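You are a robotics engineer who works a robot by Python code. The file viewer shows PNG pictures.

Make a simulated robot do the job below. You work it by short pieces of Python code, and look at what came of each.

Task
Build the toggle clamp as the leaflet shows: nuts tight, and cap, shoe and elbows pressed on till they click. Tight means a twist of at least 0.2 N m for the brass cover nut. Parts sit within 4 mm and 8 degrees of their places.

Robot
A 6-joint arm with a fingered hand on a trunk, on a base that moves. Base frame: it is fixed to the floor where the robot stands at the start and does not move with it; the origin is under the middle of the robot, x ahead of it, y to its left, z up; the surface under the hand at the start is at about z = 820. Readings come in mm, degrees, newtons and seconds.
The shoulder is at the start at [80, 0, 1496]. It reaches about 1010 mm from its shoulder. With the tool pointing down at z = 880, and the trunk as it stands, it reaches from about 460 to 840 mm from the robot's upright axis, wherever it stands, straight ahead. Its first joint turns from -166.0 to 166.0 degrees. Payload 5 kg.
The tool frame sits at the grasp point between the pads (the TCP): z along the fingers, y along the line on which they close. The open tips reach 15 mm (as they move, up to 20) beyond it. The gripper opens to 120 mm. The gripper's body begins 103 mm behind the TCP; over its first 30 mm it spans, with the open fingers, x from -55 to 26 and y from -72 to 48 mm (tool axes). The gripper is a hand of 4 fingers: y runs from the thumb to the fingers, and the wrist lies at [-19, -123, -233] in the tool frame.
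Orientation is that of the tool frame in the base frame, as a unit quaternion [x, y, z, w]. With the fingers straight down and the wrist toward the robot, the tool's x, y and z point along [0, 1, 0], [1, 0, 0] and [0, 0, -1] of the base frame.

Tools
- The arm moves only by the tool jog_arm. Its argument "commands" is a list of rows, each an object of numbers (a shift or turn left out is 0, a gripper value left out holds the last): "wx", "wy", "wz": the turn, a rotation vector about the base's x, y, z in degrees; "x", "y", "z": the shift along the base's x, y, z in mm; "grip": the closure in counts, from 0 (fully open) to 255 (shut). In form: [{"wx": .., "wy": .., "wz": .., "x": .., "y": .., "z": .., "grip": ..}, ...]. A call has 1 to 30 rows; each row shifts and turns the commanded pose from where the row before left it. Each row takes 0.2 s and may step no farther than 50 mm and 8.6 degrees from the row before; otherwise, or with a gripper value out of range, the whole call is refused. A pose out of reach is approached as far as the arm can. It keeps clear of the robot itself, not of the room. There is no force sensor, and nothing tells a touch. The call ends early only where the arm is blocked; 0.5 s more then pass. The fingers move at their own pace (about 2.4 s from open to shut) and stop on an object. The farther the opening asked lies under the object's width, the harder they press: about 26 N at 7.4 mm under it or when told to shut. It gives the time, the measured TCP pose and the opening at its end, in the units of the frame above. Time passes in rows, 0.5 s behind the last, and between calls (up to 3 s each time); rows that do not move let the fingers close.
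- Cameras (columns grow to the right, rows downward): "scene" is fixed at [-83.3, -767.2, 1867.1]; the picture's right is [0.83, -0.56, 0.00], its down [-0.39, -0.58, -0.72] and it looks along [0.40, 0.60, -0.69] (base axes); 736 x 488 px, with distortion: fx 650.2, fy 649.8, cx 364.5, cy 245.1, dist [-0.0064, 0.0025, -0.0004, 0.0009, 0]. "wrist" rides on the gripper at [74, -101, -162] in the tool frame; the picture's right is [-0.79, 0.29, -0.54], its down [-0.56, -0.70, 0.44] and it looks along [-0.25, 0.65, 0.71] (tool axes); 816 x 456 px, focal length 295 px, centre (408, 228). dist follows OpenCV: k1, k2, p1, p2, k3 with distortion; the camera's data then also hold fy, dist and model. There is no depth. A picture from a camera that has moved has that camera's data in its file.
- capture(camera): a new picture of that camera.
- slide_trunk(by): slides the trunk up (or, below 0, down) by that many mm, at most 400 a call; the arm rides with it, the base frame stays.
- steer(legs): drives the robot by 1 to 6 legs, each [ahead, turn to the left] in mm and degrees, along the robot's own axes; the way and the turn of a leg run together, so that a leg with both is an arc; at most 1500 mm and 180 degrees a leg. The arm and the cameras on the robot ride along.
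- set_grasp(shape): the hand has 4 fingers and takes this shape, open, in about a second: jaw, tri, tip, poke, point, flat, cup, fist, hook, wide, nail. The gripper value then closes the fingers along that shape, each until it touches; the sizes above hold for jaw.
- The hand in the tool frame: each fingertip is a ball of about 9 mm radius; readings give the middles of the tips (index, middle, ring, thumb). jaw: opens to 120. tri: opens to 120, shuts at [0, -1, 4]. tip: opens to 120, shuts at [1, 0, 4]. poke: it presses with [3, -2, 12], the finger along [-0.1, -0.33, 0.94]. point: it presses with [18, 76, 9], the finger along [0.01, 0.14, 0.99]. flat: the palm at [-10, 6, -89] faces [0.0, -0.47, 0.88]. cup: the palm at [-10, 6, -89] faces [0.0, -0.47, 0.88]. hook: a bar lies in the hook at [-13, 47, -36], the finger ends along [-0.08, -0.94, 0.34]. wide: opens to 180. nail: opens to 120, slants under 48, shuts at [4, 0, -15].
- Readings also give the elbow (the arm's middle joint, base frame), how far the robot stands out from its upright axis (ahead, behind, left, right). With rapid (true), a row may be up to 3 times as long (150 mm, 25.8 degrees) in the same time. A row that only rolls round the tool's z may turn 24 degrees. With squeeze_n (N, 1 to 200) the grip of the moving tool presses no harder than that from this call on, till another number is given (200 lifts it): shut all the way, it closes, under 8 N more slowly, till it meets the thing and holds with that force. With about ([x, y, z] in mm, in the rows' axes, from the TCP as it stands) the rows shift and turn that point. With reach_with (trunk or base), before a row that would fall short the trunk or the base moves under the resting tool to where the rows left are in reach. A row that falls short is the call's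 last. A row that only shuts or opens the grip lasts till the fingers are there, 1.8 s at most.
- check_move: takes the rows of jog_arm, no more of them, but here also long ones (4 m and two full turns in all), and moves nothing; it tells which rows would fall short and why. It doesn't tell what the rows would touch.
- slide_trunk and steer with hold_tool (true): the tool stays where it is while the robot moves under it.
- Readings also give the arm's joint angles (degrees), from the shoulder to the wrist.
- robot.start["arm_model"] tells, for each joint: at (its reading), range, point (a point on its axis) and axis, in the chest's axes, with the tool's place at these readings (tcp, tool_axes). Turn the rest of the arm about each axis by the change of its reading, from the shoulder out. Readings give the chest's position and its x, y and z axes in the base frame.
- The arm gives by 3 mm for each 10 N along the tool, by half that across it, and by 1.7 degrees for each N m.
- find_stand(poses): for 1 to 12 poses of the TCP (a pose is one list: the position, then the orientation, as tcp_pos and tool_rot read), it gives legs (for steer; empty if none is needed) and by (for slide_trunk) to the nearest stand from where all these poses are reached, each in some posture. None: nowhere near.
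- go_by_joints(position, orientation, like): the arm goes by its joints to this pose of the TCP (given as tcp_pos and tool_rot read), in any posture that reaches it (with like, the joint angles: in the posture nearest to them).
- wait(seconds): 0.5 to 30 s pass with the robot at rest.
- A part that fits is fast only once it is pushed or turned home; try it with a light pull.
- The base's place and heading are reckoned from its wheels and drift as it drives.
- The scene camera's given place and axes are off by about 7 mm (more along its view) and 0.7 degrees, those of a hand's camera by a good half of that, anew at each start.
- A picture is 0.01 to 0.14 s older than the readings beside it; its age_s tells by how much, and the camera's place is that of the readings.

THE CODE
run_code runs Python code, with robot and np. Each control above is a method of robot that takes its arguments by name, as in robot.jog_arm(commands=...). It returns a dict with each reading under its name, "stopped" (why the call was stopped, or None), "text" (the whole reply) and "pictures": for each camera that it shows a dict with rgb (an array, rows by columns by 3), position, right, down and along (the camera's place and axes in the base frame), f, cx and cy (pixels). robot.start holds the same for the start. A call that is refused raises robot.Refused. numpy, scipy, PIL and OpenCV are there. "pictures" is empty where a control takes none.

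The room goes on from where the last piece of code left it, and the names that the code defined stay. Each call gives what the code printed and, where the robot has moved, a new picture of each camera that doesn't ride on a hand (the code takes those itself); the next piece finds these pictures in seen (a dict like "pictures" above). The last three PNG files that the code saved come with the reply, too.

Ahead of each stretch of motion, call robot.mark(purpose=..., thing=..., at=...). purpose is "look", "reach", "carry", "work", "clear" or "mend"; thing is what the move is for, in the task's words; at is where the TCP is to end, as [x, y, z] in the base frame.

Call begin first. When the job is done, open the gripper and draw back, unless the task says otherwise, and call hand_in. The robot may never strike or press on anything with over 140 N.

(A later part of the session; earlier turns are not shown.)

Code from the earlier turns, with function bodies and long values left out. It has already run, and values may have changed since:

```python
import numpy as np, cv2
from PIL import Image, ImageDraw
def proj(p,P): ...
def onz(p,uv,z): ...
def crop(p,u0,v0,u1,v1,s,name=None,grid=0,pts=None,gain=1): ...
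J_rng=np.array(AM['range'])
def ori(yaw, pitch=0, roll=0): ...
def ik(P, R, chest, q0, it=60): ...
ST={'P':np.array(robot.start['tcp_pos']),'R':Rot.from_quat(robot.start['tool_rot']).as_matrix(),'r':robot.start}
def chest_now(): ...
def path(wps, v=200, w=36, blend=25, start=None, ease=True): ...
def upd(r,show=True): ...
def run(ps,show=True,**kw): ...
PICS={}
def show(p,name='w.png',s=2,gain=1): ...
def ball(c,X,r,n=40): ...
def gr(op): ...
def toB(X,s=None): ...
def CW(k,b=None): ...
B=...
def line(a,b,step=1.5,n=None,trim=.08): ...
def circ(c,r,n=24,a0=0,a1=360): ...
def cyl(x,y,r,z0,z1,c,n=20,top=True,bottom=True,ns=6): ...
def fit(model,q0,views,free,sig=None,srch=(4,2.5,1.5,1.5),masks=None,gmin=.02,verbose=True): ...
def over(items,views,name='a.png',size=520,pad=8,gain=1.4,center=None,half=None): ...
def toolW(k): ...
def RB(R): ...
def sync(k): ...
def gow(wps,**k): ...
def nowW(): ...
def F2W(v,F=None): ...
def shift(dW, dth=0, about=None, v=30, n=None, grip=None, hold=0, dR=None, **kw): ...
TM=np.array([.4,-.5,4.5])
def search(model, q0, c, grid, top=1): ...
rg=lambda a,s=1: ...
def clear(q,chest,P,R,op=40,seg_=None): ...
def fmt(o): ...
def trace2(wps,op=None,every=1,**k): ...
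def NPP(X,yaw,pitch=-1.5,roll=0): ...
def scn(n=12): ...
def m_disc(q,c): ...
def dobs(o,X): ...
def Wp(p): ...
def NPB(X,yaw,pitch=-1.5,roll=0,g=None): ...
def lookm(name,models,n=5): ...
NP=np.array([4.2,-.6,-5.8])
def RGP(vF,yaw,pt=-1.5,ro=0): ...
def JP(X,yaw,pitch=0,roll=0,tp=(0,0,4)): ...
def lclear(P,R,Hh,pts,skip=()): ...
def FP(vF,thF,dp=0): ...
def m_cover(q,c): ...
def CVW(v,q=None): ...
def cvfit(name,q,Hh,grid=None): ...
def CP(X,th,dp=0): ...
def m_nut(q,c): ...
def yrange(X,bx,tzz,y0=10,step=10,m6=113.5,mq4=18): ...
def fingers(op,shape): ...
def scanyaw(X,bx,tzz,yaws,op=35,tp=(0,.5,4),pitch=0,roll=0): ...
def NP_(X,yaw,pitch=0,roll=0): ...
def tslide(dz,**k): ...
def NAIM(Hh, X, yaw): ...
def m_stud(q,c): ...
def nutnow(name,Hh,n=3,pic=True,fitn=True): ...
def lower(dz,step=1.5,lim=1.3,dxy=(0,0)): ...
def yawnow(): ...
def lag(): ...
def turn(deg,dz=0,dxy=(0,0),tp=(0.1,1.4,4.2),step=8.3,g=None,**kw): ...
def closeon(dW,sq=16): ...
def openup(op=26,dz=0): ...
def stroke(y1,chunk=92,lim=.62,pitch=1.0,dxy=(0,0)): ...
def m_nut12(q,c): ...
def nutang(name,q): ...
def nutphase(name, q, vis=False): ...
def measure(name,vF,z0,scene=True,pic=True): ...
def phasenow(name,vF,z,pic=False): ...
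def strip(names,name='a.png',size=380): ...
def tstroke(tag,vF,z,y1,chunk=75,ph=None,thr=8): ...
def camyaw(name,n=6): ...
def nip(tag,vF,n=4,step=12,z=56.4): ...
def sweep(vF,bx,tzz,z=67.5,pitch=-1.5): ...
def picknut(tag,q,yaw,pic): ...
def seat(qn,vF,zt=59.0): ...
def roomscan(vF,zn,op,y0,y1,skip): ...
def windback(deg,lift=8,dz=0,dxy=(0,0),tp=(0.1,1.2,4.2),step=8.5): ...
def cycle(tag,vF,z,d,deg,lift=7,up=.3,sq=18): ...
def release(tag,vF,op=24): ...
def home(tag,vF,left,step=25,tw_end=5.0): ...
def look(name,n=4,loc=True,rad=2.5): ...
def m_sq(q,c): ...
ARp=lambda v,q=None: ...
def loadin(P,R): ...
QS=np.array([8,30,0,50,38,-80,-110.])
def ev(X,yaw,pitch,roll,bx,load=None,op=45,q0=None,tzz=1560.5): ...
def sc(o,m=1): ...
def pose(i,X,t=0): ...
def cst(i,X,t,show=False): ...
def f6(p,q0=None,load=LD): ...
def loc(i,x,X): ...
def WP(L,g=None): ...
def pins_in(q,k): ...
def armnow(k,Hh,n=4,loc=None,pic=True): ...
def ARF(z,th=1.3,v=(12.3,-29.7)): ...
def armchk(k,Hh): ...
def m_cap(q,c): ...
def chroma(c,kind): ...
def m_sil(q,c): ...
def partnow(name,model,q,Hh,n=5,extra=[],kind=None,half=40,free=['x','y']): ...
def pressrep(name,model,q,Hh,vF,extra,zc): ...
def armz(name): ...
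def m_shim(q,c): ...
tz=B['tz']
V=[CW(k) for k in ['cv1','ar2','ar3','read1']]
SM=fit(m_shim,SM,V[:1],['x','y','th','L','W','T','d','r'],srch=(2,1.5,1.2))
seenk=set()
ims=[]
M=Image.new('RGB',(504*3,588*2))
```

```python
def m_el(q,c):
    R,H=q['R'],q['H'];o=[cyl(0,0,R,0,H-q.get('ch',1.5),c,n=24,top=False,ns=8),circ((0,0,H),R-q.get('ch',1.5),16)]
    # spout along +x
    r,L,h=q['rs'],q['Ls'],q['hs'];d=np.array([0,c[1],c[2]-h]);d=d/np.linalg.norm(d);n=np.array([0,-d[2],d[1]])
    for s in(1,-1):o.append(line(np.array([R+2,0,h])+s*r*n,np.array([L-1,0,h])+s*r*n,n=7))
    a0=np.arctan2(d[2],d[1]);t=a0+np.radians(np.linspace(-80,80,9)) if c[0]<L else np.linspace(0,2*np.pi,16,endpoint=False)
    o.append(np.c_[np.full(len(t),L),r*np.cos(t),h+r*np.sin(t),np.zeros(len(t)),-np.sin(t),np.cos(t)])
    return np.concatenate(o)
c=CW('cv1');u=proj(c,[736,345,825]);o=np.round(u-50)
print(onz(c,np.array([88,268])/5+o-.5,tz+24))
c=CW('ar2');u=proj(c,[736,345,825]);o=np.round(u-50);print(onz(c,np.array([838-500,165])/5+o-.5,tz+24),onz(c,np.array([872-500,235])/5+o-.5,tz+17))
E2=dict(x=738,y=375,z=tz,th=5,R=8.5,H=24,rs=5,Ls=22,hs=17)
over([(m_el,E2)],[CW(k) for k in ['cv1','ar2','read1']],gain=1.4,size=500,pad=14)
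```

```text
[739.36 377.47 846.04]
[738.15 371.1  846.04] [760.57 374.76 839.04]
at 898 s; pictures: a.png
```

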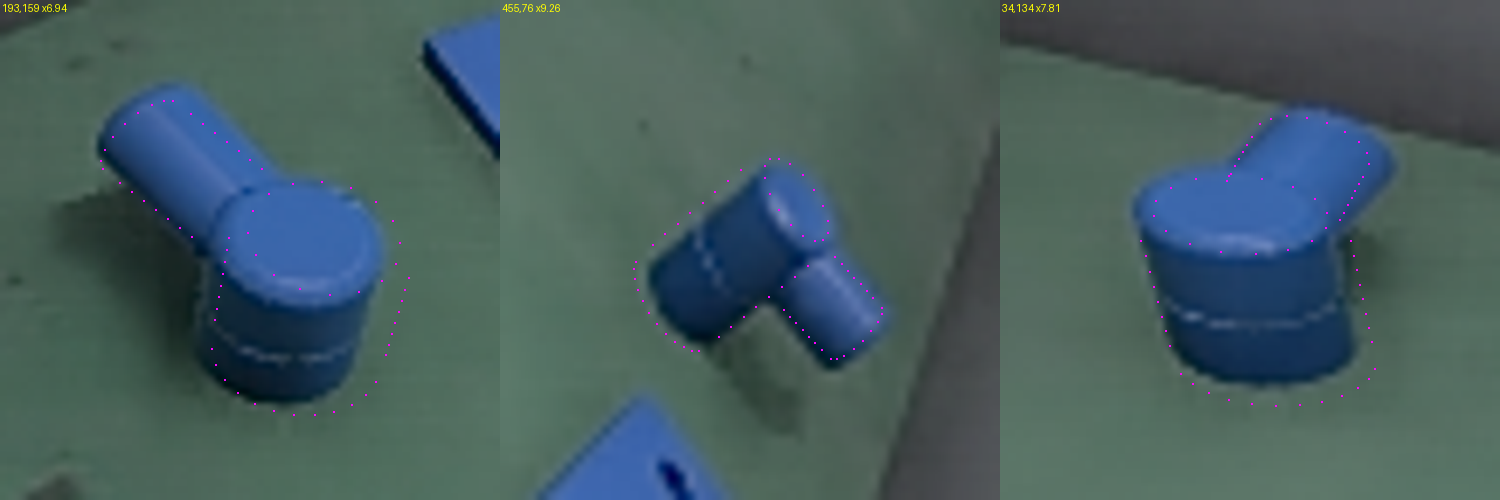

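```python
E2=dict(x=739.5,y=376.5,z=tz,th=0,R=8,H=23,rs=5.3,Ls=23,hs=17)
V=[CW(k) for k in ['cv1','read1']]
E2=fit(m_el,E2,V,['x','y','th','R','H','rs','Ls','hs'],srch=(3,2,1.5),sig=dict(R=1,H=2,rs=1,Ls=3,hs=2))
over([(m_el,E2)],[CW(k) for k in ['cv1','ar2','read1']],gain=1.4,size=500,pad=14)
print(B['seg'][11],ST['r']['joint angles'],ST['r']['chest position'],QS)
ST['shape']='nail'
for bx in (-128.5,-90,-60,-30,0):
    for tzz in (1558,1480,1400):
        s=''
        for X in ([700.5,324,tz+13],[675,329,tz+13],[700,324,tz-9]):
            P=np.array(X);R=ori(-11.2,0);ch=np.array([ST['r']['chest position'][0]+bx+128.5,ST['r']['chest position'][1],tzz,chest_now()[3]])
            q,e=ik(toB(P),RB(R),ch,np.array(ST['r']['joint angles']),it=200);o=clear(q,ch,toB(P),RB(R),60)
            s+=' | e%.0f leaf %.0f %s'%(e,o['leaf'][0],o['leaf'][1])
        print(bx,tzz,q.round(0),s)
ST['shape']='tri'
```

```text
x=739.93(0.06) y=376.63(0.05) th=-4.01(0.29) R=7.89(0.04) H=23.18(0.16) rs=5.33(0.05) Ls=20.76(0.16) hs=18.29(0.11) n [64, 63] rms 0.86
[ 2.97 -2.32 -0.21 -0.09] [-30.0, -4.3, 0.0, 98.7, -36.2, -81.4, 71.6] [-128.7, 1.2, 1557.7] [   8.   30.    0.   50.   38.  -80. -110.]
-128.5 1558 [-28.  44.   0.  22. -18. -37.  45.]  | e120 leaf 14 hand | e104 leaf 16 hand | e134 leaf 10 hand
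-128.5 1480 [-28.  48.   0.  22. -23. -42.  48.]  | e73 leaf 12 hand | e55 leaf 16 hand | e85 leaf 7 hand
-128.5 1400 [-28.  53.   0.  23. -26. -48.  50.]  | e30 leaf 12 hand | e13 leaf 16 hand | e41 leaf 9 hand
-90 1558 [-29.  42.   0.  22. -22. -37.  50.]  | e92 leaf 13 hand | e76 leaf 16 hand | e107 leaf 8 hand
-90 1480 [-29.  47.   0.  22. -27. -43.  54.]  | e42 leaf 12 hand | e24 leaf 16 hand | e55 leaf 8 hand
-90 1400 [-29.  64.   0.   2. -40. -36.  68.]  | e0 leaf 14 hand | e0 leaf 16 hand | e5 leaf 16 hand
-60 1558 [-31.  41.   0.  22. -25. -38.  54.]  | e70 leaf 12 hand | e53 leaf 16 hand | e86 leaf 7 hand
-60 1480 [-31.  46.   0.  22. -31. -43.  59.]  | e18 leaf 13 hand | e0 leaf 16 hand | e32 leaf 10 hand
-60 1400 [-31.  45.   0.  36. -29. -55.  53.]  | e0 leaf 14 hand | e0 leaf 16 hand | e0 leaf 14 hand
-30 1558 [-32.  40.   0.  22. -29. -38.  60.]  | e48 leaf 11 hand | e31 leaf 16 hand | e64 leaf 8 hand
-30 1480 [-32.  54.   0.   2. -44. -35.  76.]  | e0 leaf 14 hand | e0 leaf 16 hand | e5 leaf 13 hand
-30 1400 [-32.  38.   0.  49. -28. -61.  51.]  | e0 leaf 14 hand | e0 leaf 16 hand | e0 leaf 14 hand
0 1558 [-34.  39.   0.  22. -34. -39.  65.]  | e25 leaf 12 hand | e6 leaf 16 hand | e42 leaf 9 hand
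0 1480 [-34.  37.   0.  36. -33. -50.  61.]  | e0 leaf 14 hand | e0 leaf 16 hand | e0 leaf 14 hand
0 1400 [-34.  33.   0.  58. -28. -66.  51.]  | e0 leaf 14 hand | e0 leaf 16 hand | e0 leaf 14 hand
at 898 s; pictures: a.png
```

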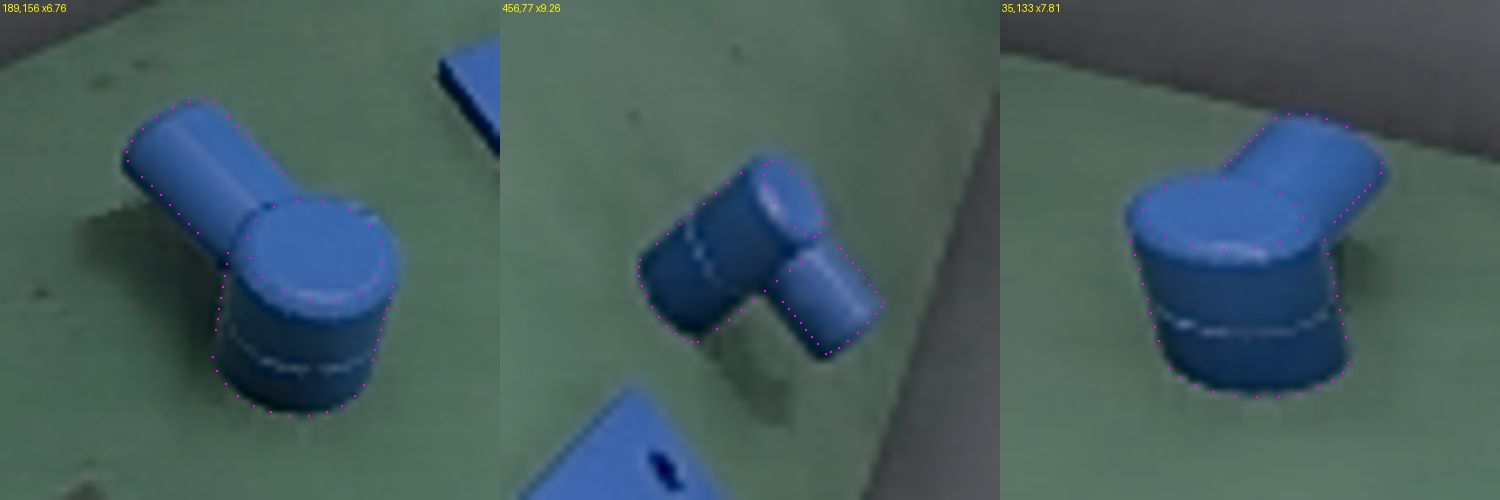

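```python
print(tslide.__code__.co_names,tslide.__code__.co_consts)
def tryp(P,R,tzz,bx=None,op=40,q0=None,shape=None):
    c=chest_now();ch=np.array([c[0] if bx is None else bx,c[1],tzz,c[3]]);s0=ST['shape'];ST['shape']=shape or s0
    q,e=ik(toB(P),RB(R),ch,np.array(ST['r']['joint angles'] if q0 is None else q0,float),it=300);o=clear(q,ch,toB(P),RB(R),op);ST['shape']=s0
    return q,e,o
for tzz in (1558,1480,1420,1380,1350,1320,1290):
    s=''
    for P,R in (([702,327,tz+13],ori(-16,1.5)),([700,331,tz-9],ori(-11.2,-1.5)),([520,350,930],ori(-16)),(F2W([12,-120,66]),ori(-0.7,-1.5))):
        q,e,o=tryp(np.array(P,float),R,tzz,shape='nail');s+='\n    %s e%.0f %s tab %.0f'%(q.round(0),e,fmt(o),o['table'][0])
    print(tzz,s)
```

```text
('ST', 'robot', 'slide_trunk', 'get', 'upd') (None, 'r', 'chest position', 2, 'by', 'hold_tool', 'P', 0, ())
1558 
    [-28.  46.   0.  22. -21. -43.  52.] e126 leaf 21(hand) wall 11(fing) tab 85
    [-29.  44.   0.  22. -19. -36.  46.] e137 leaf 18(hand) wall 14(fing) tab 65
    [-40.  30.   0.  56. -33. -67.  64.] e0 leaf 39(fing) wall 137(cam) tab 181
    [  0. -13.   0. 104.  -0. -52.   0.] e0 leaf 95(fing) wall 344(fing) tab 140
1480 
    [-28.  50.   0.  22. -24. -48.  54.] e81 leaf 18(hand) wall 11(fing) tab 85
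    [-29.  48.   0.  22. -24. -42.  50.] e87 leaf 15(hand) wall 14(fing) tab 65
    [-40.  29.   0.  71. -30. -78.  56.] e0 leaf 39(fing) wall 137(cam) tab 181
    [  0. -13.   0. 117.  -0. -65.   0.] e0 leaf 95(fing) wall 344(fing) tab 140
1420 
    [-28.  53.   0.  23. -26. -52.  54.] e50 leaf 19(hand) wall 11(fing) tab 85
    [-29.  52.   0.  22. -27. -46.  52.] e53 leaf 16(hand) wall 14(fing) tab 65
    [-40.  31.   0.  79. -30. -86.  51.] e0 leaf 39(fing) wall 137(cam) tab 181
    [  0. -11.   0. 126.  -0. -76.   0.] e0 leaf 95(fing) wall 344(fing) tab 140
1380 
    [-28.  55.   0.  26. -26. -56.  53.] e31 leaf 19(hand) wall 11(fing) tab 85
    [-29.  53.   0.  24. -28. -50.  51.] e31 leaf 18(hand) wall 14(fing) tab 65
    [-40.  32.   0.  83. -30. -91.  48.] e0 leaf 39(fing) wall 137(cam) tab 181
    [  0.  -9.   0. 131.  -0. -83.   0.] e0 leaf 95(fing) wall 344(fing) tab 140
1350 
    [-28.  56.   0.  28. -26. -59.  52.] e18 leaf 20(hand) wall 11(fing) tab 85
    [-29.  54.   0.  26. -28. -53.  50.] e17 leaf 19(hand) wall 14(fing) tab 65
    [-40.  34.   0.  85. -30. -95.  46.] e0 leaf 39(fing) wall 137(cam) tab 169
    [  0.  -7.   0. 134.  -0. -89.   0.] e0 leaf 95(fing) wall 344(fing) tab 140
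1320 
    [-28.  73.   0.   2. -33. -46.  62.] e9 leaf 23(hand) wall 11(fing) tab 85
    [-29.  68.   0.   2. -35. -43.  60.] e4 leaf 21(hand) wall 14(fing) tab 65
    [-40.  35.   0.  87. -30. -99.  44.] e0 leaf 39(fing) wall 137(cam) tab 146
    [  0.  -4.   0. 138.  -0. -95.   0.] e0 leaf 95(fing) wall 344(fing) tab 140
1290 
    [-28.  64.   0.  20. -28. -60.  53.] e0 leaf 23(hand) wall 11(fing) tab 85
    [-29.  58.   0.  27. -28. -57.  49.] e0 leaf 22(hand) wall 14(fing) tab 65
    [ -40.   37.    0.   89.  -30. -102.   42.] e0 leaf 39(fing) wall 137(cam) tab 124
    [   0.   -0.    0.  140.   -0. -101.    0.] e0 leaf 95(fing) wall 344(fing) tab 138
at 898 s; pictures: none, as the robot has not moved
```

```python
print(J_rng.tolist())
QA=np.array([0,20,0,80,0,-70,0.])
def tryt(X,yaw,pitch,roll,tzz,bx=None,op=30,shape='tip',seeds=None):
    R=ori(yaw,pitch,roll);P=np.array(X,float)-R@np.array(TM);best=None
    for s in seeds or [QA+[0,0,0,0,a,0,b] for a,b in((np.sign(yaw)*40,-yaw),(0,0))]:
        q,e,o=tryp(P,R,tzz,bx,op,q0=s,shape=shape)
        if best is None or e<best[1]-.1:best=(q,e,o)
    return best
TS={'Tpick':([550,-214,tz+10],19,0,0),'Tput':(F2W([-12,-120,82]),0,0,0),'shoe':([731,-277,tz+10],40,0,0),'shoeput40':(F2W([-38,-120,96]),40,0,0),'shoeput0':(F2W([-38,-120,96]),0,0,0),
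'e1':([634,-244,tz+13],-20,0,0),'p1 82':(F2W([-14,91.5,65]),82,0,0),'p2 82':(F2W([-14,173.5,65]),82,0,0),'p1 60':(F2W([-14,91.5,65]),60,0,0),'p2 -90':(F2W([-14,173.5,65]),-90,0,0)}
for n,a in TS.items():
    print(n)
    for tzz in (1558,1420,1280,1200):
        q,e,o=tryt(*a,tzz);print('   ',tzz,q.round(0),'e%.0f'%e,fmt(o),'tab %.0f'%o['table'][0])
```

```text
[[-164.0, 164.0], [-66.0, 124.0], [0.0, 0.0], [2.0, 147.0], [-164.0, 164.0], [-115.0, 115.0], [-172.0, 172.0]]
Tpick
    1558 [ 29.  35.   0.  30.  39. -46. -71.] e0 leaf 34(hand) wall 171(hand) tab 88
    1420 [ 29.  26.   0.  70.  28. -72. -51.] e0 leaf 34(hand) wall 171(hand) tab 88
    1280 [ 29.  30.   0.  87.  27. -91. -41.] e0 leaf 34(hand) wall 171(hand) tab 84
    1200 [  29.   35.    0.   93.   27. -100.  -37.] e0 leaf 34(hand) wall 171(hand) tab 27
Tput
    1558 [  1. -16.   0. 110.   1. -57.  -1.] e0 leaf 136(fing) wall 377(fing) tab 160
    1420 [  1. -13.   0. 131.   0. -81.  -1.] e0 leaf 136(fing) wall 377(fing) tab 160
    1280 [   1.    2.    0.  146.    0. -111.   -0.] e0 leaf 136(fing) wall 377(fing) tab 135
    1200 [   1.   17.    0.  147.    1. -115.   -0.] e80 leaf 136(fing) wall 377(fing) tab 55
shoe
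    1558 [ 28.  54.   0.   8.  31. -48. -80.] e174 leaf 116(fing) wall -17(hand) tab 88
    1420 [ 28.  56.   0.  22.  30. -64. -75.] e110 leaf 116(fing) wall -17(hand) tab 88
    1280 [ 28.  69.   0.  11.  35. -65. -77.] e56 leaf 116(fing) wall -17(hand) tab 88
    1200 [ 28.  66.   0.  31.  33. -79. -68.] e38 leaf 116(fing) wall -17(hand) tab 88
shoeput40
    1558 [ 15. -12.   0. 109.  31. -76. -57.] e0 leaf 168(fing) wall 401(hand) tab 174
    1420 [ 15.  -8.   0. 129.  30. -97. -45.] e0 leaf 168(fing) wall 401(hand) tab 174
    1280 [  16.    7.    0.  143.   36. -115.  -29.] e39 leaf 168(fing) wall 401(hand) tab 123
    1200 [  18.   23.    0.  147.   49. -115.  -11.] e128 leaf 168(fing) wall 401(hand) tab 42
shoeput0
    1558 [  1. -20.   0. 115.   1. -58.  -1.] e0 leaf 165(fing) wall 403(fing) tab 174
    1420 [  1. -16.   0. 136.   0. -83.  -1.] e0 leaf 165(fing) wall 403(fing) tab 174
    1280 [   1.    1.    0.  147.    1. -115.   -0.] e26 leaf 165(fing) wall 403(fing) tab 140
    1200 [   1.   17.    0.  147.    1. -115.   -0.] e105 leaf 165(fing) wall 403(fing) tab 52
e1
    1558 [ 22.  50.   0.   2.   2. -15.  -3.] e23 leaf 23(cam) wall 84(fing) tab 91
    1420 [ 22.  34.   0.  57.   1. -54.  -2.] e0 leaf 23(cam) wall 84(fing) tab 91
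    1280 [ 22.  36.   0.  77.   1. -76.  -1.] e0 leaf 23(cam) wall 84(fing) tab 91
    1200 [ 22.  41.   0.  83.   1. -87.  -1.] e0 leaf 23(cam) wall 84(fing) tab 38
p1 82
    1558 [-15.   4.   0.  88.  35. -78. -71.] e0 leaf 136(fing) wall 317(fing) tab 143
    1420 [-15.   6.   0. 109.  34. -97. -58.] e0 leaf 136(fing) wall 317(fing) tab 143
    1280 [ -15.   16.    0.  122.   38. -115.  -43.] e4 leaf 136(fing) wall 317(fing) tab 86
    1200 [ -14.   25.    0.  126.   44. -115.  -33.] e66 leaf 136(fing) wall 317(fing) tab 24
p2 82
    1558 [-25.   8.   0.  83.  32. -71. -62.] e0 leaf 148(fing) wall 235(fing) tab 143
    1420 [-25.  10.   0. 104.  30. -91. -50.] e0 leaf 148(fing) wall 235(fing) tab 143
    1280 [ -25.   19.    0.  117.   32. -110.  -38.] e0 leaf 148(fing) wall 235(fing) tab 87
    1200 [ -25.   28.    0.  121.   36. -115.  -31.] e31 leaf 148(fing) wall 235(fing) tab 30
p1 60
    1558 [-18.  -2.   0.  95.  26. -66. -47.] e0 leaf 131(fing) wall 322(fing) tab 143
    1420 [-18.   0.   0. 115.  24. -87. -37.] e0 leaf 131(fing) wall 322(fing) tab 143
    1280 [ -18.   11.    0.  129.   25. -109.  -27.] e0 leaf 131(fing) wall 322(fing) tab 96
    1200 [ -18.   21.    0.  134.   29. -115.  -20.] e43 leaf 131(fing) wall 322(fing) tab 37
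p2 -90
    1558 [ -49.   31.    0.   47.  -24. -107.  138.] e0 leaf 154(fing) wall 130(wrist) tab 143
    1420 [ -50.   29.    0.   76.  -31. -115.  125.] e89 leaf 154(fing) wall 126(wrist) tab 143
    1280 [ -53.   38.    0.   91.  -48. -115.  105.] e204 leaf 154(fing) wall 109(wrist) tab 138
    1200 [ -54.   46.    0.   92.  -64. -115.   88.] e241 leaf 154(fing) wall 93(wrist) tab 99
at 898 s; pictures: none, as the robot has not moved
```

```python
sync('cp11');P,R=nowW();print(P,yawnow())
robot.mark(purpose='clear',thing='red cap',at=list(map(float,toB(P+[0,0,38]))))
W=[(P+[0,0,38],R),(np.array([420,260,955.]),ori(-25)),(np.array([520,352,935.]),ori(-16,1.5))]
ps=trace2(W,op=30,v=[70,200,200])
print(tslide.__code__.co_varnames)
```

```text
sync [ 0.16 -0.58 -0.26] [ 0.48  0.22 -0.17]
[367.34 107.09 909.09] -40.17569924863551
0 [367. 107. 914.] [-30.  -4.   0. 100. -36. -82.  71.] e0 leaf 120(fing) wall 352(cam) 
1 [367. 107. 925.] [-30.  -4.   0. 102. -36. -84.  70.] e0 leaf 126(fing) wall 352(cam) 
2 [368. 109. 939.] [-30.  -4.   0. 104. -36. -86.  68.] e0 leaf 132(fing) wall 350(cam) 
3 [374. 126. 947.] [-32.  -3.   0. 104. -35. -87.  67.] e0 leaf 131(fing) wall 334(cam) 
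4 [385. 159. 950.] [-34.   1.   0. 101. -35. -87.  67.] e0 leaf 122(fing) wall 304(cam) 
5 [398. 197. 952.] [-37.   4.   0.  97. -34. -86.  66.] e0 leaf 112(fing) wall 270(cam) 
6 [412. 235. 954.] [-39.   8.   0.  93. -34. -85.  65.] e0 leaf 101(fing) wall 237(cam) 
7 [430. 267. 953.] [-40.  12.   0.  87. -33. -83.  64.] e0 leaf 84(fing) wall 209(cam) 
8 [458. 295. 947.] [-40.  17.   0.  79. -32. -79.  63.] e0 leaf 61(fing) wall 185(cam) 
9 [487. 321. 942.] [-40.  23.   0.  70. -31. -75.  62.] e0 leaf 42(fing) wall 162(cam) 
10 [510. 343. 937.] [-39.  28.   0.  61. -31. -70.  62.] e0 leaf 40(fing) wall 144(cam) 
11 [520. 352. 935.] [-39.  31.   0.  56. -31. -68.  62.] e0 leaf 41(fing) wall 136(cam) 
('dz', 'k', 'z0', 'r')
at 898 s; pictures: none, as the robot has not moved
```

```python
robot.mark(purpose='clear',thing='red cap',at=list(map(float,ps[2][0])))
run(ps[:3]) if False else None
robot.mark(purpose='reach',thing='blue shim',at=list(map(float,toB([702,327,tz+40]))))
gow(W,op=30,v=[70,200,200],squeeze_n=4)
upd(robot.set_grasp(shape='nail'));ST['shape']='nail'
print(ST['r']['fingertips'])
r=robot.slide_trunk(by=-280,hold_tool=True);upd(r)
c=look('sm0',rad=4);sync('sm0');show(c,'w.png',2,gain=1.2)
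```

```text
sim rows 12 ikerr 0.0 {'leaf': (40, 'fing', 10), 'wall': (136, 'cam', 11), 'table': (165, 'hand', 0), 'q2': (21, 'col', 2)} q [-39.15  30.73   0.    56.29 -30.94 -68.08  62.13]
t 901.5 tcp [517.4 354.6 932.1] err [ 0.79  0.09 -3.11] [-0.42 -0.3  -0.35] open 28.8 q [-39.3, 30.9, 0.0, 55.2, -31.7, -67.5, 63.1] chest [-128.6, 1.4, 1557.7]  
t 902.4 tcp [517.4 354.6 932.1] err [ 0.79  0.09 -3.11] [-0.42 -0.3  -0.35] open 118.0 q [-39.3, 30.9, 0.0, 55.2, -31.8, -67.5, 63.1] chest [-128.6, 1.3, 1557.7]  
[[1.0, 68.2, 3.0], [-12.0, -4.2, -53.4], [-32.4, -8.0, -66.3], [0.1, -68.5, 2.9]]
t 907.0 tcp [517.6 354.5 933.8] err [ 0.99 -0.01 -1.41] [-0.33 -0.23 -0.35] open 120.0 q [-39.3, 39.4, 0.0, 88.8, -30.1, -104.0, 41.8] chest [-129.3, 2.3, 1280.3]  
obs {'sm0': 123} rms 0.60
  sm0 [-0.13  1.11  0.17  0.06 -0.07  0.07]
 seg 11 [ 2.94 -2.32 -0.21 -0.09]
sync [-0.38 -0.81 -1.29] [-0.3  -0.28 -0.27]
at 907 s; pictures: scene, w.png
```

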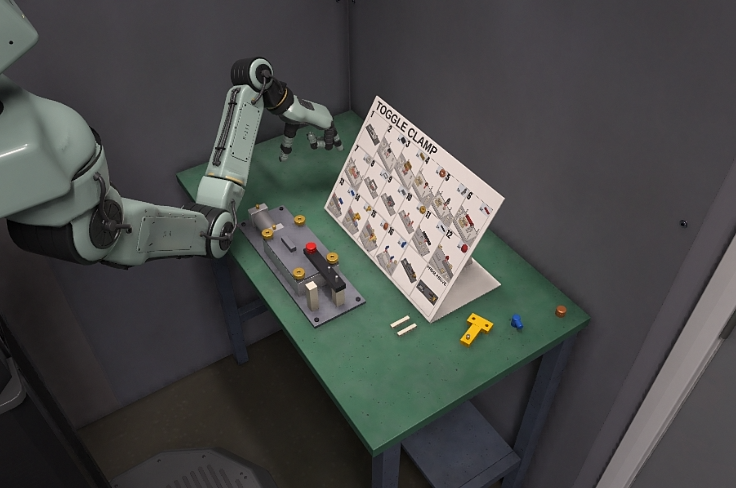

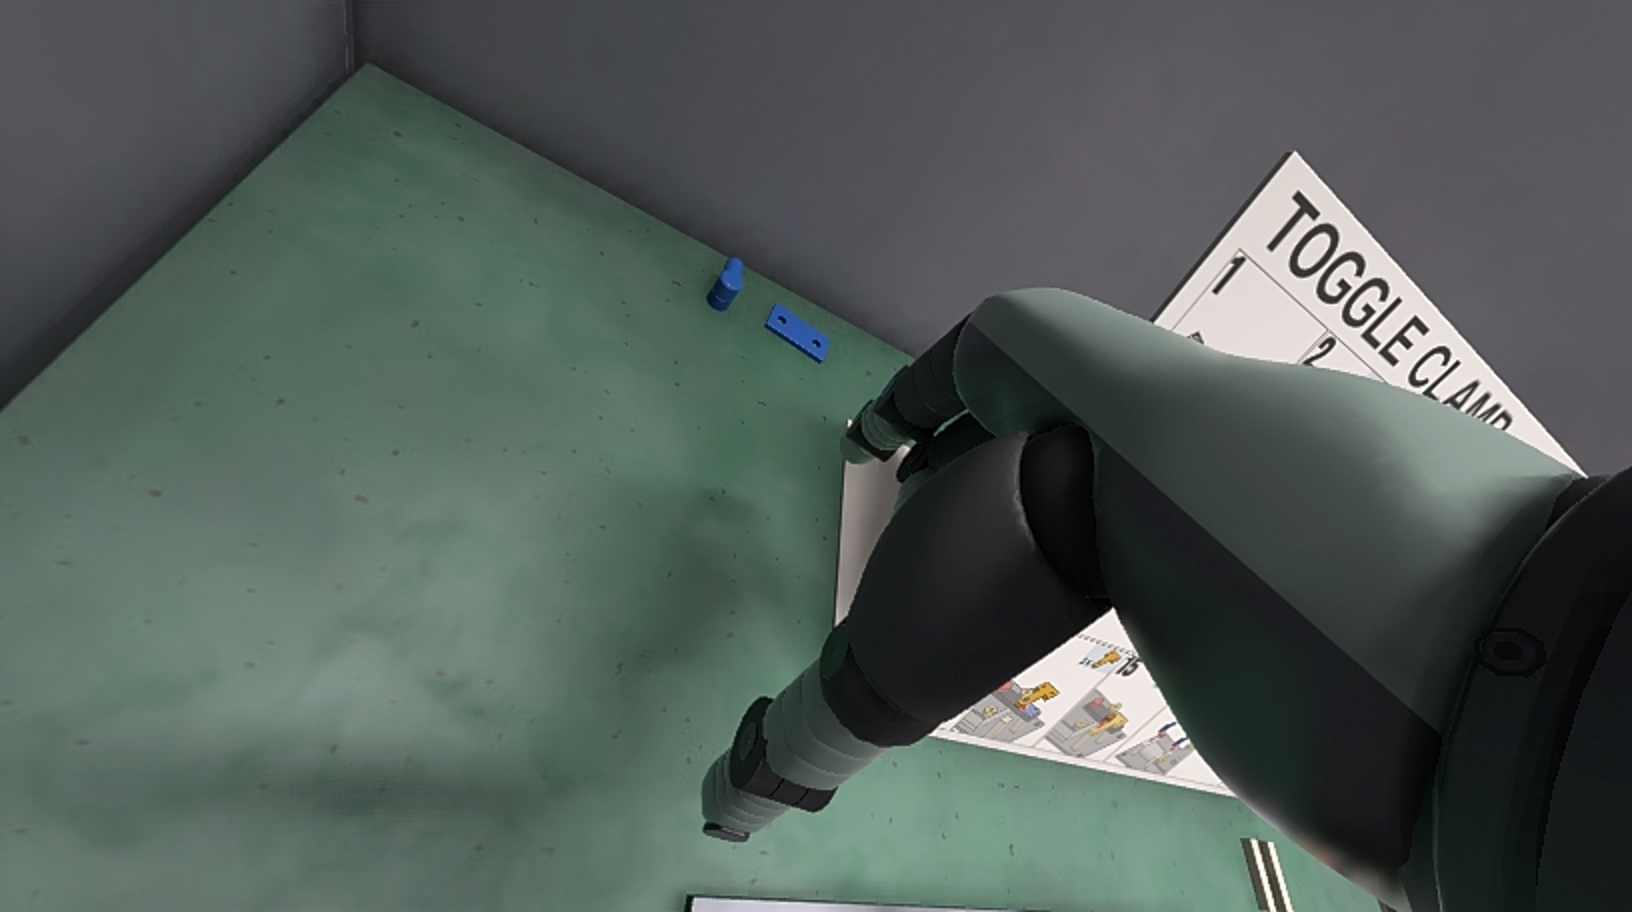

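```python
c=CW('sm0')
SM=fit(m_shim,dict(SM,L=47.9,W=23.7,T=4.0),[c,CW('cv1')],['x','y','th'],srch=(2,1.5,1.2))
fit(m_shim,SM,[c],['x','y','th'],srch=(2,1.5,1.2))
for p in [(368,63),(600,190),(905,352)]: print(onz(c,np.array(p)/2-.5,tz))
S=scn(12) ; S=S if isinstance(S,dict) else None
print(type(S))
P,R=nowW();F=fingers(120,'tip')
u=proj(S,P)
pts=proj(S,np.array([P+R@X for X,r in F[:30]]+[P+R@np.array([5,78,z]) for z in range(-60,14,4)]))
crop(S,u[0]-50,u[1]-60,u[0]+50,u[1]+30,10,'a.png',pts=pts,gain=1.5)
```

```text
x=744.80(0.05) y=314.78(0.05) th=78.81(0.20) n [88, 88] rms 0.64
x=745.09(0.12) y=314.98(0.10) th=78.41(0.47) n [88] rms 0.76
[787.57 597.64 822.04]
[784.68 467.59 822.04]
[784.58 215.   822.04]
<class 'dict'>
at 907 s; pictures: a.png
```

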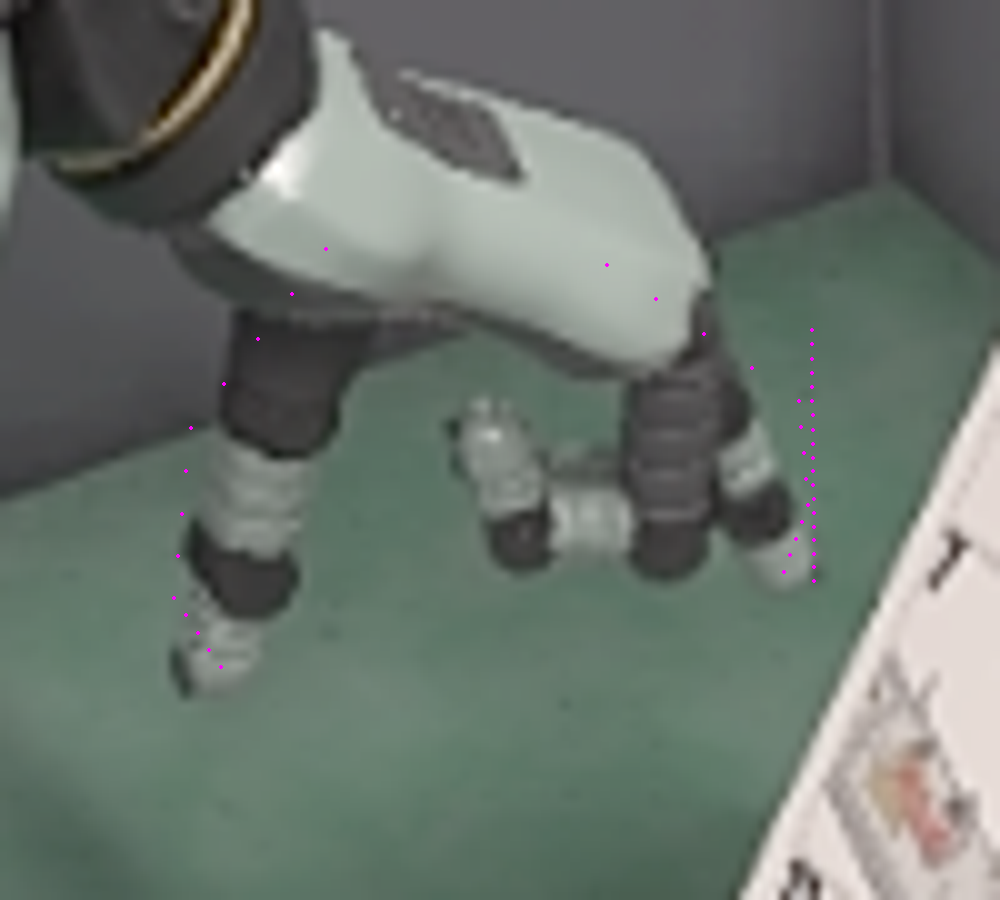

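```python
IX=np.array([1,68.2,3.])
def IP(X,yaw=-16,pitch=2,roll=0): R=ori(yaw,pitch,roll);return (np.array(X,float)-R@IX,R)
W=[IP([725,325,tz+70]),IP([763,309.3,tz+27])]
ps=trace2(W,op=55,v=[170,90])
```

```text
0 [529. 351. 931.] [ -39.   40.    0.   87.  -30. -103.   42.] e0 leaf 35(fing) wall 136(cam) 
1 [554. 349. 925.] [ -37.   42.    0.   82.  -28. -100.   42.] e0 leaf 24(fing) wall 138(cam) 
2 [584. 347. 917.] [-35.  45.   0.  75. -27. -95.  43.] e0 leaf 15(hand) wall 126(fing) 
3 [613. 346. 909.] [-33.  48.   0.  68. -26. -91.  43.] e0 leaf 19(hand) wall 97(fing) 
4 [643. 344. 901.] [-32.  52.   0.  59. -25. -85.  44.] e0 leaf 23(hand) wall 67(fing) 
5 [663. 341. 891.] [-31.  54.   0.  51. -25. -81.  45.] e0 leaf 26(hand) wall 46(fing) 
6 [675. 336. 880.] [-30.  56.   0.  46. -25. -77.  46.] e0 leaf 26(hand) wall 35(fing) 
7 [685. 332. 868.] [-29.  57.   0.  41. -25. -74.  47.] e0 leaf 25(hand) wall 24(fing) 
8 [694. 328. 858.] [-29.  59.   0.  35. -25. -70.  48.] e0 leaf 21(hand) wall 15(fing) 
9 [697. 327. 854.] [-28.  60.   0.  33. -26. -69.  49.] e0 leaf 20(hand) wall 12(fing)
at 907 s; pictures: none, as the robot has not moved
```

```python
W=[IP([715,338,tz+75]),IP([763,309.3,tz+27])]
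robot.mark(purpose='reach',thing='blue shim',at=list(map(float,toB(IP([767,308,tz+10])[0]))))
gow(W,op=55,v=[170,90],hold=1)
c=look('sm1',rad=3);sync('sm1')
q=fit(m_shim,SM,[c],['x','y','th'],srch=(2,1.5,1.2))
def idx(k=None):
    P,R=toolW(k);t=np.array(PICS[k]['read']['fingertips']);return P+R@t[0],P+R@t[3]
print(idx('sm1'))
show(c,'w.png',2,gain=1.2)
```

```text
sim rows 11 ikerr 0.0 {'leaf': (20, 'hand', 10), 'wall': (12, 'fing', 9), 'table': (104, 'hand', 9), 'q2': (65, 'col', 0)} q [-28.31  60.23   0.    32.88 -25.53 -68.6   48.58]
t 909.4 tcp [694.1 329.9 852.5] err [ 0.1   0.02 -2.13] [0.07 0.12 0.29] open 120.0 q [-28.3, 60.4, 0.0, 32.5, -25.3, -68.4, 48.4] chest [-129.4, 2.4, 1280.6]  
obs {'sm1': 30} rms 0.60
  sm1 [-0.45  0.47 -0.48 -0.11 -0.01  0.02]
 seg 11 [ 2.95 -2.32 -0.22 -0.09]
sync [-1.2  -0.11 -0.18] [0.07 0.18 0.26]
x=745.10(0.06) y=314.92(0.05) th=78.74(0.24) n [88] rms 0.47
(array([760.72, 308.68, 849.05]), array([628.12, 345.73, 854.82]))
at 909 s; pictures: scene, w.png
```

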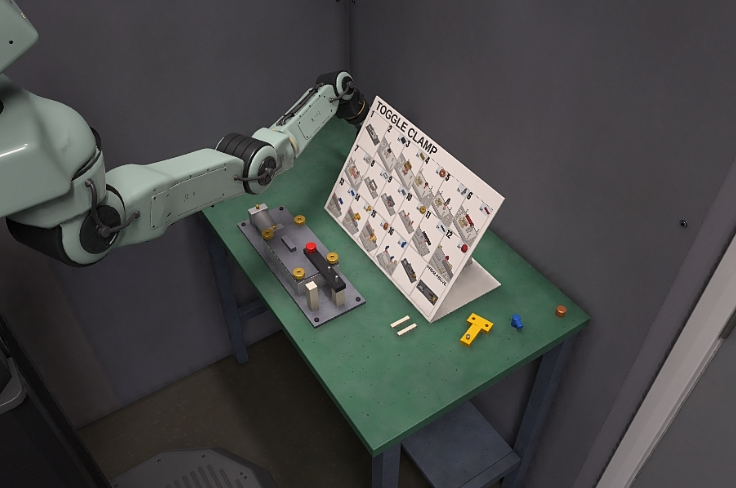

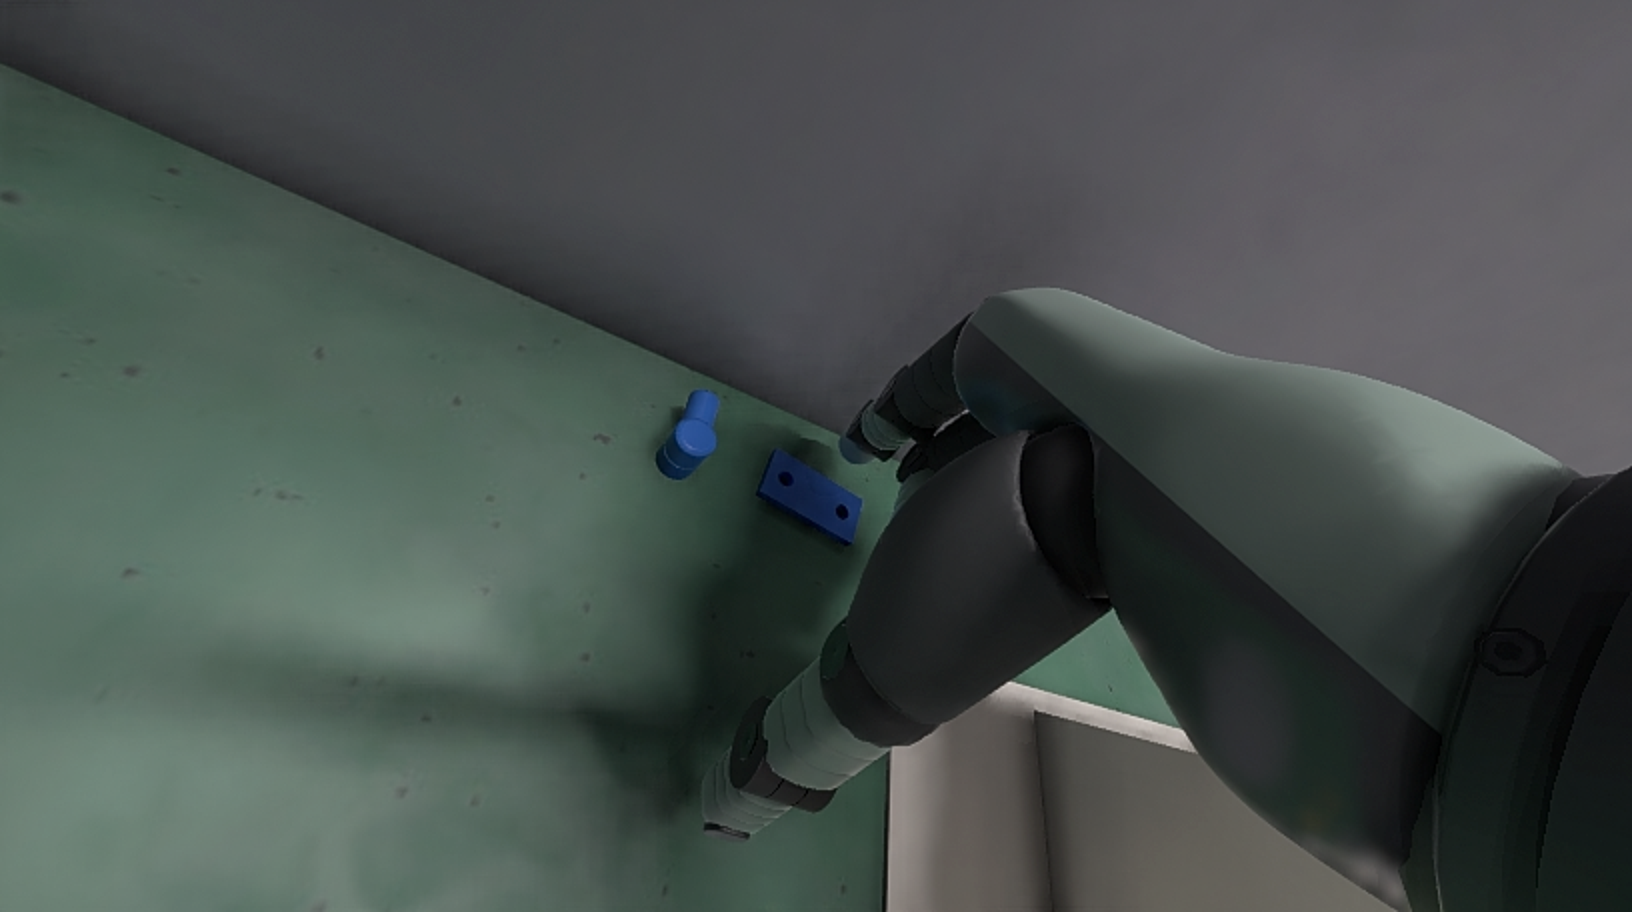

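```python
SM=q
i0,_=idx('sm1');d=np.array([768.3,307.6,tz+8.2])-i0;print(d)
P,R=nowW()
run(path([(toB(P+[d[0],d[1],-7]),RB(R)),(toB(P+d),RB(R))],v=[40,30]))
c=look('sm2',rad=2);print(idx('sm2'),toolW('sm2')[0]-nowW()[0])
q=fit(m_shim,SM,[c],['x','y','th'],srch=(2,1.5,1.2))
i1,_=idx('sm2');u=proj(c,i1)
crop(c,u[0]-55,u[1]-40,u[0]+35,u[1]+50,9,'a.png',gain=1.8,pts=proj(c,ball(c,i1,8.)) if ball(c,i1,8.).shape[-1]==3 else ball(c,i1,8.))
```

```text
[  7.58  -1.08 -18.82]
t 910.6 tcp [702.4 328.2 836.9] err [ 2.02 -0.5   1.27] [-0.   -0.06  0.03] open 120.0 q [-27.9, 66.7, 0.0, 16.1, -27.4, -59.1, 53.1] chest [-129.2, 2.3, 1280.6]  
obs {'sm2': 26} rms 0.60
  sm2 [ 0.73  0.56 -0.82 -0.06  0.01 -0.02]
 seg 11 [ 2.95 -2.32 -0.22 -0.09]
(array([769.38, 308.03, 830.83]), array([636.75, 344.98, 836.49])) [1.06 0.39 0.54]
x=745.17(0.06) y=314.89(0.06) th=78.69(0.24) n [75] rms 0.58
at 911 s; pictures: scene, a.png
```

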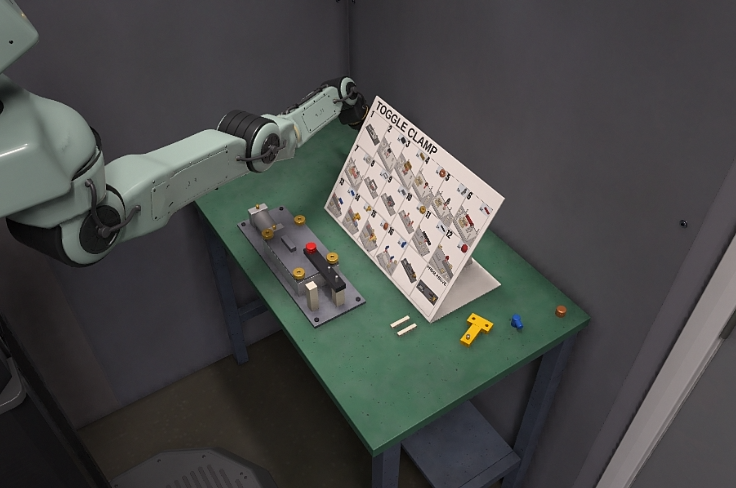

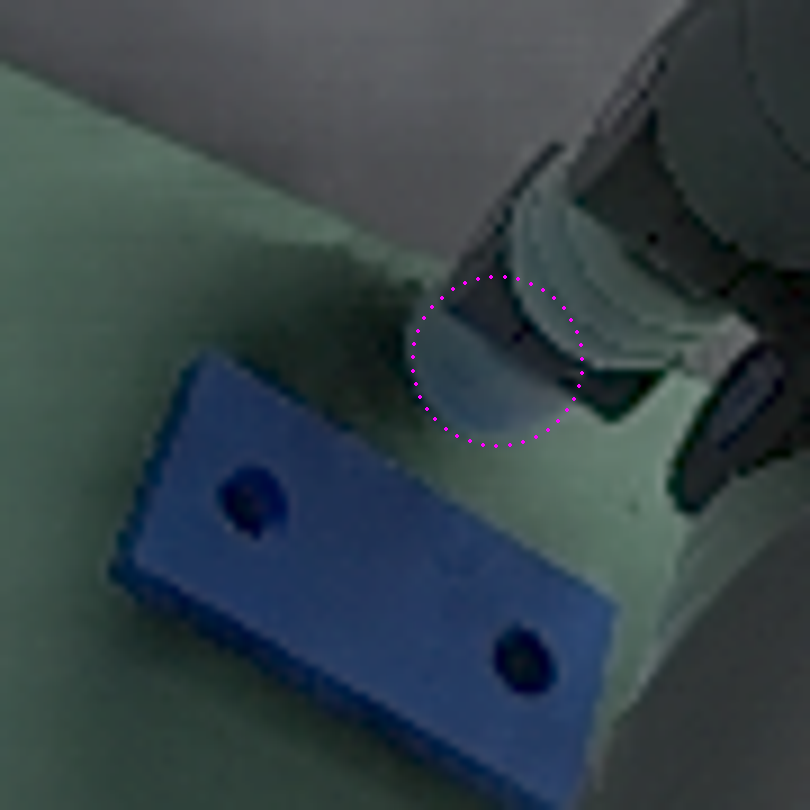

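```python
dd=np.array([-.94,.342,0])
robot.mark(purpose='work',thing='blue shim (draw it away from the wall)',at=list(map(float,toB(nowW()[0]+dd*54))))
shift(dd*28+[0,-.3,-.7],v=35)
c=look('sm3',rad=2);i1,t1=idx('sm3');print(i1,t1)
q0=dict(SM,x=i1[0]-18.6,y=i1[1]+5.5)
q0=search(m_shim,q0,c,dict(x=rg(6,1),y=rg(5,1),th=rg(20,2.5)))
q=fit(m_shim,q0,[c],['x','y','th'],srch=(2,1.5,1.2))
over([(m_shim,q)],[c],gain=1.8,size=700,pad=25)
```

```text
t 911.9 tcp [675.3 338.4 834.3] err [ 1.25  0.46 -0.63] [-0.03 -0.22 -0.04] open 120.1 q [-29.6, 56.4, 0.0, 37.6, -25.7, -69.8, 49.3] chest [-129.4, 2.2, 1280.6]  
obs {'sm3': 39} rms 0.60
  sm3 [ 0.19  0.54 -1.07 -0.04 -0.02  0.03]
 seg 11 [ 2.95 -2.32 -0.22 -0.09]
[742.68 317.3  829.56] [610.05 354.29 835.06]
x=725.09(0.06) y=320.79(0.06) th=81.71(0.25) n [75] rms 0.60
at 912 s; pictures: scene, a.png
```

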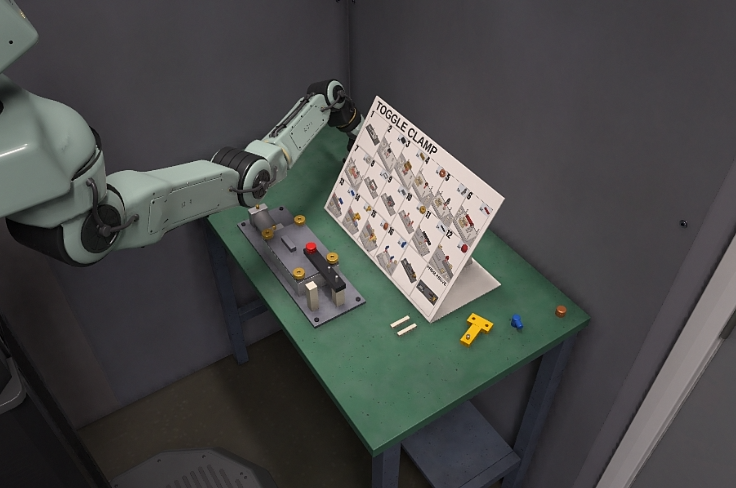

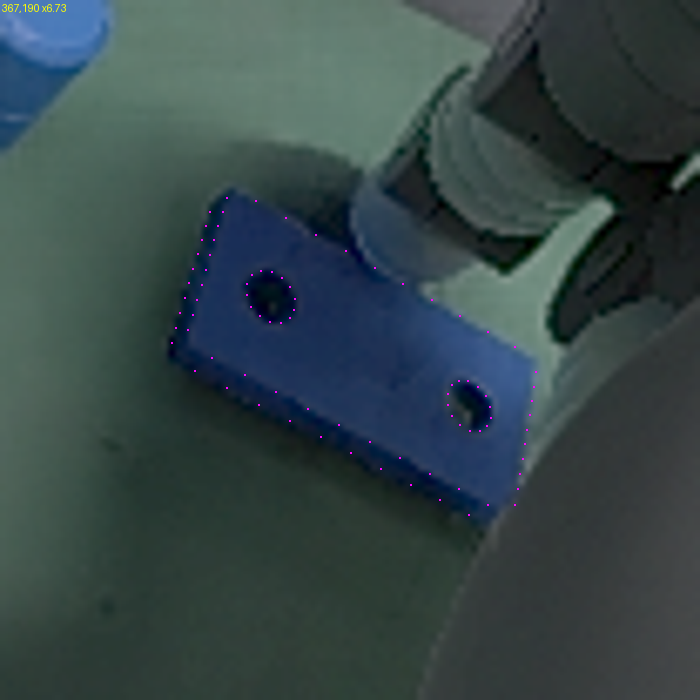

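```python
shift(np.array([-.993,.12,0])*26+[0,0,.3],v=35)
c=look('sm4',rad=2);i1,t1=idx('sm4');print(i1,t1)
q0=dict(q,x=i1[0]-17.6,y=i1[1]+4.5,th=76)
q0=search(m_shim,q0,c,dict(x=rg(4,1),y=rg(5,1),th=rg(15,2.5)))
q=fit(m_shim,q0,[c],['x','y','th'],srch=(2,1.5,1.2));SM=q
over([(m_shim,q)],[c],gain=1.8,size=600,pad=25)
yaw=q['th']-90
W=[(nowW()[0]+[3,-1,6],nowW()[1],gr(120)),NPP([q['x'],q['y'],tz+25],yaw)+(gr(34),)]
ps=trace2(W,op=40,v=[30,30])
q_,e,o=tryp(*NPP([q['x'],q['y'],tz-3],yaw),1280.5,op=34);print(q_,e,fmt(o))
```

```text
t 913.1 tcp [650.  342.7 834.3] err [ 1.77  1.69 -0.93] [-0.02 -0.22  0.12] open 120.1 q [-31.0, 50.9, 0.0, 48.8, -25.5, -75.5, 48.0] chest [-129.5, 2.3, 1280.6]  
obs {'sm4': 42} rms 0.60
  sm4 [ 0.3   1.28  0.1  -0.07 -0.   -0.01]
 seg 11 [ 2.95 -2.32 -0.22 -0.09]
[717.1  321.02 830.01] [584.46 357.97 835.51]
x=699.87(0.06) y=324.99(0.06) th=78.90(0.26) n [75] rms 0.58
0 [652. 338. 837.] [-31.  51.   0.  49. -25. -76.  47.] e0 leaf 27(hand) wall 60(fing) 
1 [655. 337. 840.] [-31.  51.   0.  49. -25. -76.  47.] e0 leaf 26(hand) wall 57(fing) 
2 [660. 335. 841.] [-30.  51.   0.  48. -25. -75.  47.] e0 leaf 25(hand) wall 53(fing) 
3 [666. 333. 841.] [-30.  52.   0.  48. -25. -74.  46.] e0 leaf 24(hand) wall 47(fing) 
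4 [671. 331. 841.] [-30.  52.   0.  46. -25. -73.  46.] e0 leaf 22(hand) wall 42(fing) 
5 [677. 329. 841.] [-29.  53.   0.  46. -25. -71.  45.] e0 leaf 19(hand) wall 37(fing) 
6 [682. 327. 841.] [-29.  53.   0.  44. -25. -70.  45.] e0 leaf 17(hand) wall 31(fing) 
7 [688. 325. 841.] [-29.  54.   0.  43. -25. -69.  44.] e0 leaf 14(hand) wall 26(fing) 
8 [693. 323. 841.] [-28.  54.   0.  42. -25. -67.  44.] e0 leaf 12(hand) wall 21(fing) 
9 [698. 321. 841.] [-28.  55.   0.  41. -25. -66.  43.] e0 leaf 10(hand) wall 16(fing) 
10 [700. 321. 841.] [-28.  55.   0.  41. -25. -66.  43.] e0 leaf 10(hand) wall 15(fing) 
[-27.8   55.43   0.    34.61 -26.57 -61.09  45.91] 0.004688363187358071 leaf 12(hand) wall 16(fing)
at 913 s; pictures: scene, a.png
```

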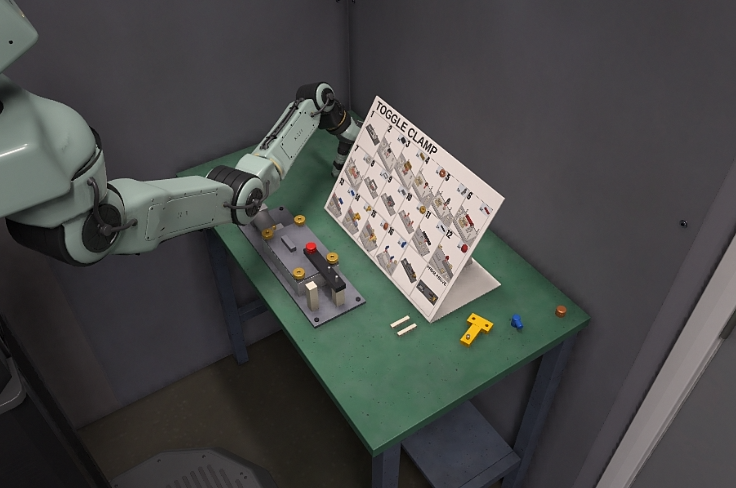

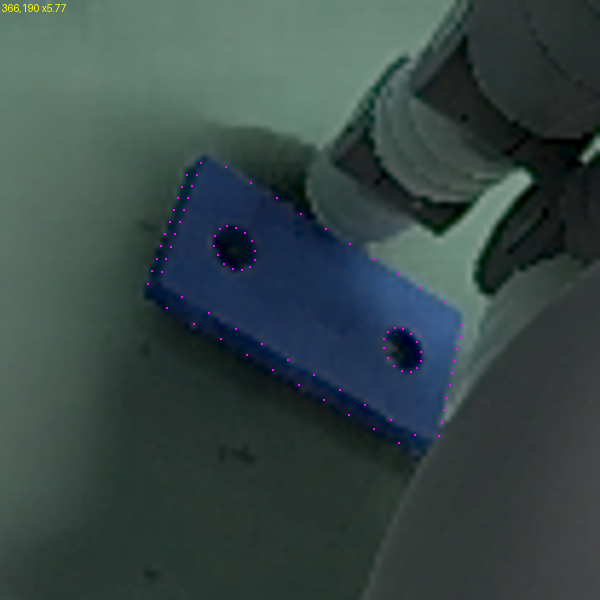

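```python
robot.mark(purpose='reach',thing='blue shim',at=list(map(float,toB(NPP([q['x'],q['y'],tz-3],yaw,-1.5,-1)[0]))))
W=[(nowW()[0]+[4,-1,8],nowW()[1],gr(120)),NPP([q['x']-4,q['y']+.8,tz+26],yaw,-1.5,-1)+(gr(33),),NPP([q['x'],q['y'],tz+14],yaw,-1.5,-1)+(gr(33),)]
gow(W,op=40,v=[35,26,25],squeeze_n=20,hold=1)
print(ST['r']['fingertips'])
c=look('sm5',rad=2);sync('sm5');print(idx('sm5'))
q=fit(m_shim,SM,[c],['x','y','th'],srch=(2,1.5,1.2))
P,R=toolW('sm5');print('NP',P+R@np.array(NP),yawnow())
over([(m_shim,q)],[c],gain=1.8,size=700,pad=45)
```

```text
sim rows 15 ikerr 0.0 {'leaf': (13, 'hand', 11), 'wall': (14, 'fing', 13), 'table': (82, 'hand', 14), 'q2': (76, 'col', 0)} q [-28.05  55.75   0.    36.87 -26.72 -64.07  44.55]
t 916.4 tcp [698.  323.7 830.3] err [ 1.53  0.28 -0.25] [-0.07  0.03 -0.1 ] open 34.1 q [-28.1, 56.2, 0.0, 35.9, -26.9, -63.6, 44.8] chest [-129.4, 2.3, 1280.6]  
[[3.4, 26.6, -15.0], [-11.8, -4.8, -55.1], [-32.4, -8.0, -66.3], [2.8, -26.5, -17.3]]
obs {'sm5': 25} rms 0.60
  sm5 [ 0.73  1.04 -0.93 -0.04 -0.04 -0.09]
 seg 11 [ 2.95 -2.32 -0.22 -0.09]
sync [0.45 0.24 0.02] [-0.02  0.04  0.1 ]
(array([726.65, 319.47, 845.96]), array([674.38, 329.06, 846.91]))
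x=699.45(0.08) y=325.16(0.05) th=79.63(0.30) n [56] rms 0.53
NP [700.31 325.23 836.06] -11.001551721485152
at 916 s; pictures: scene, a.png
```

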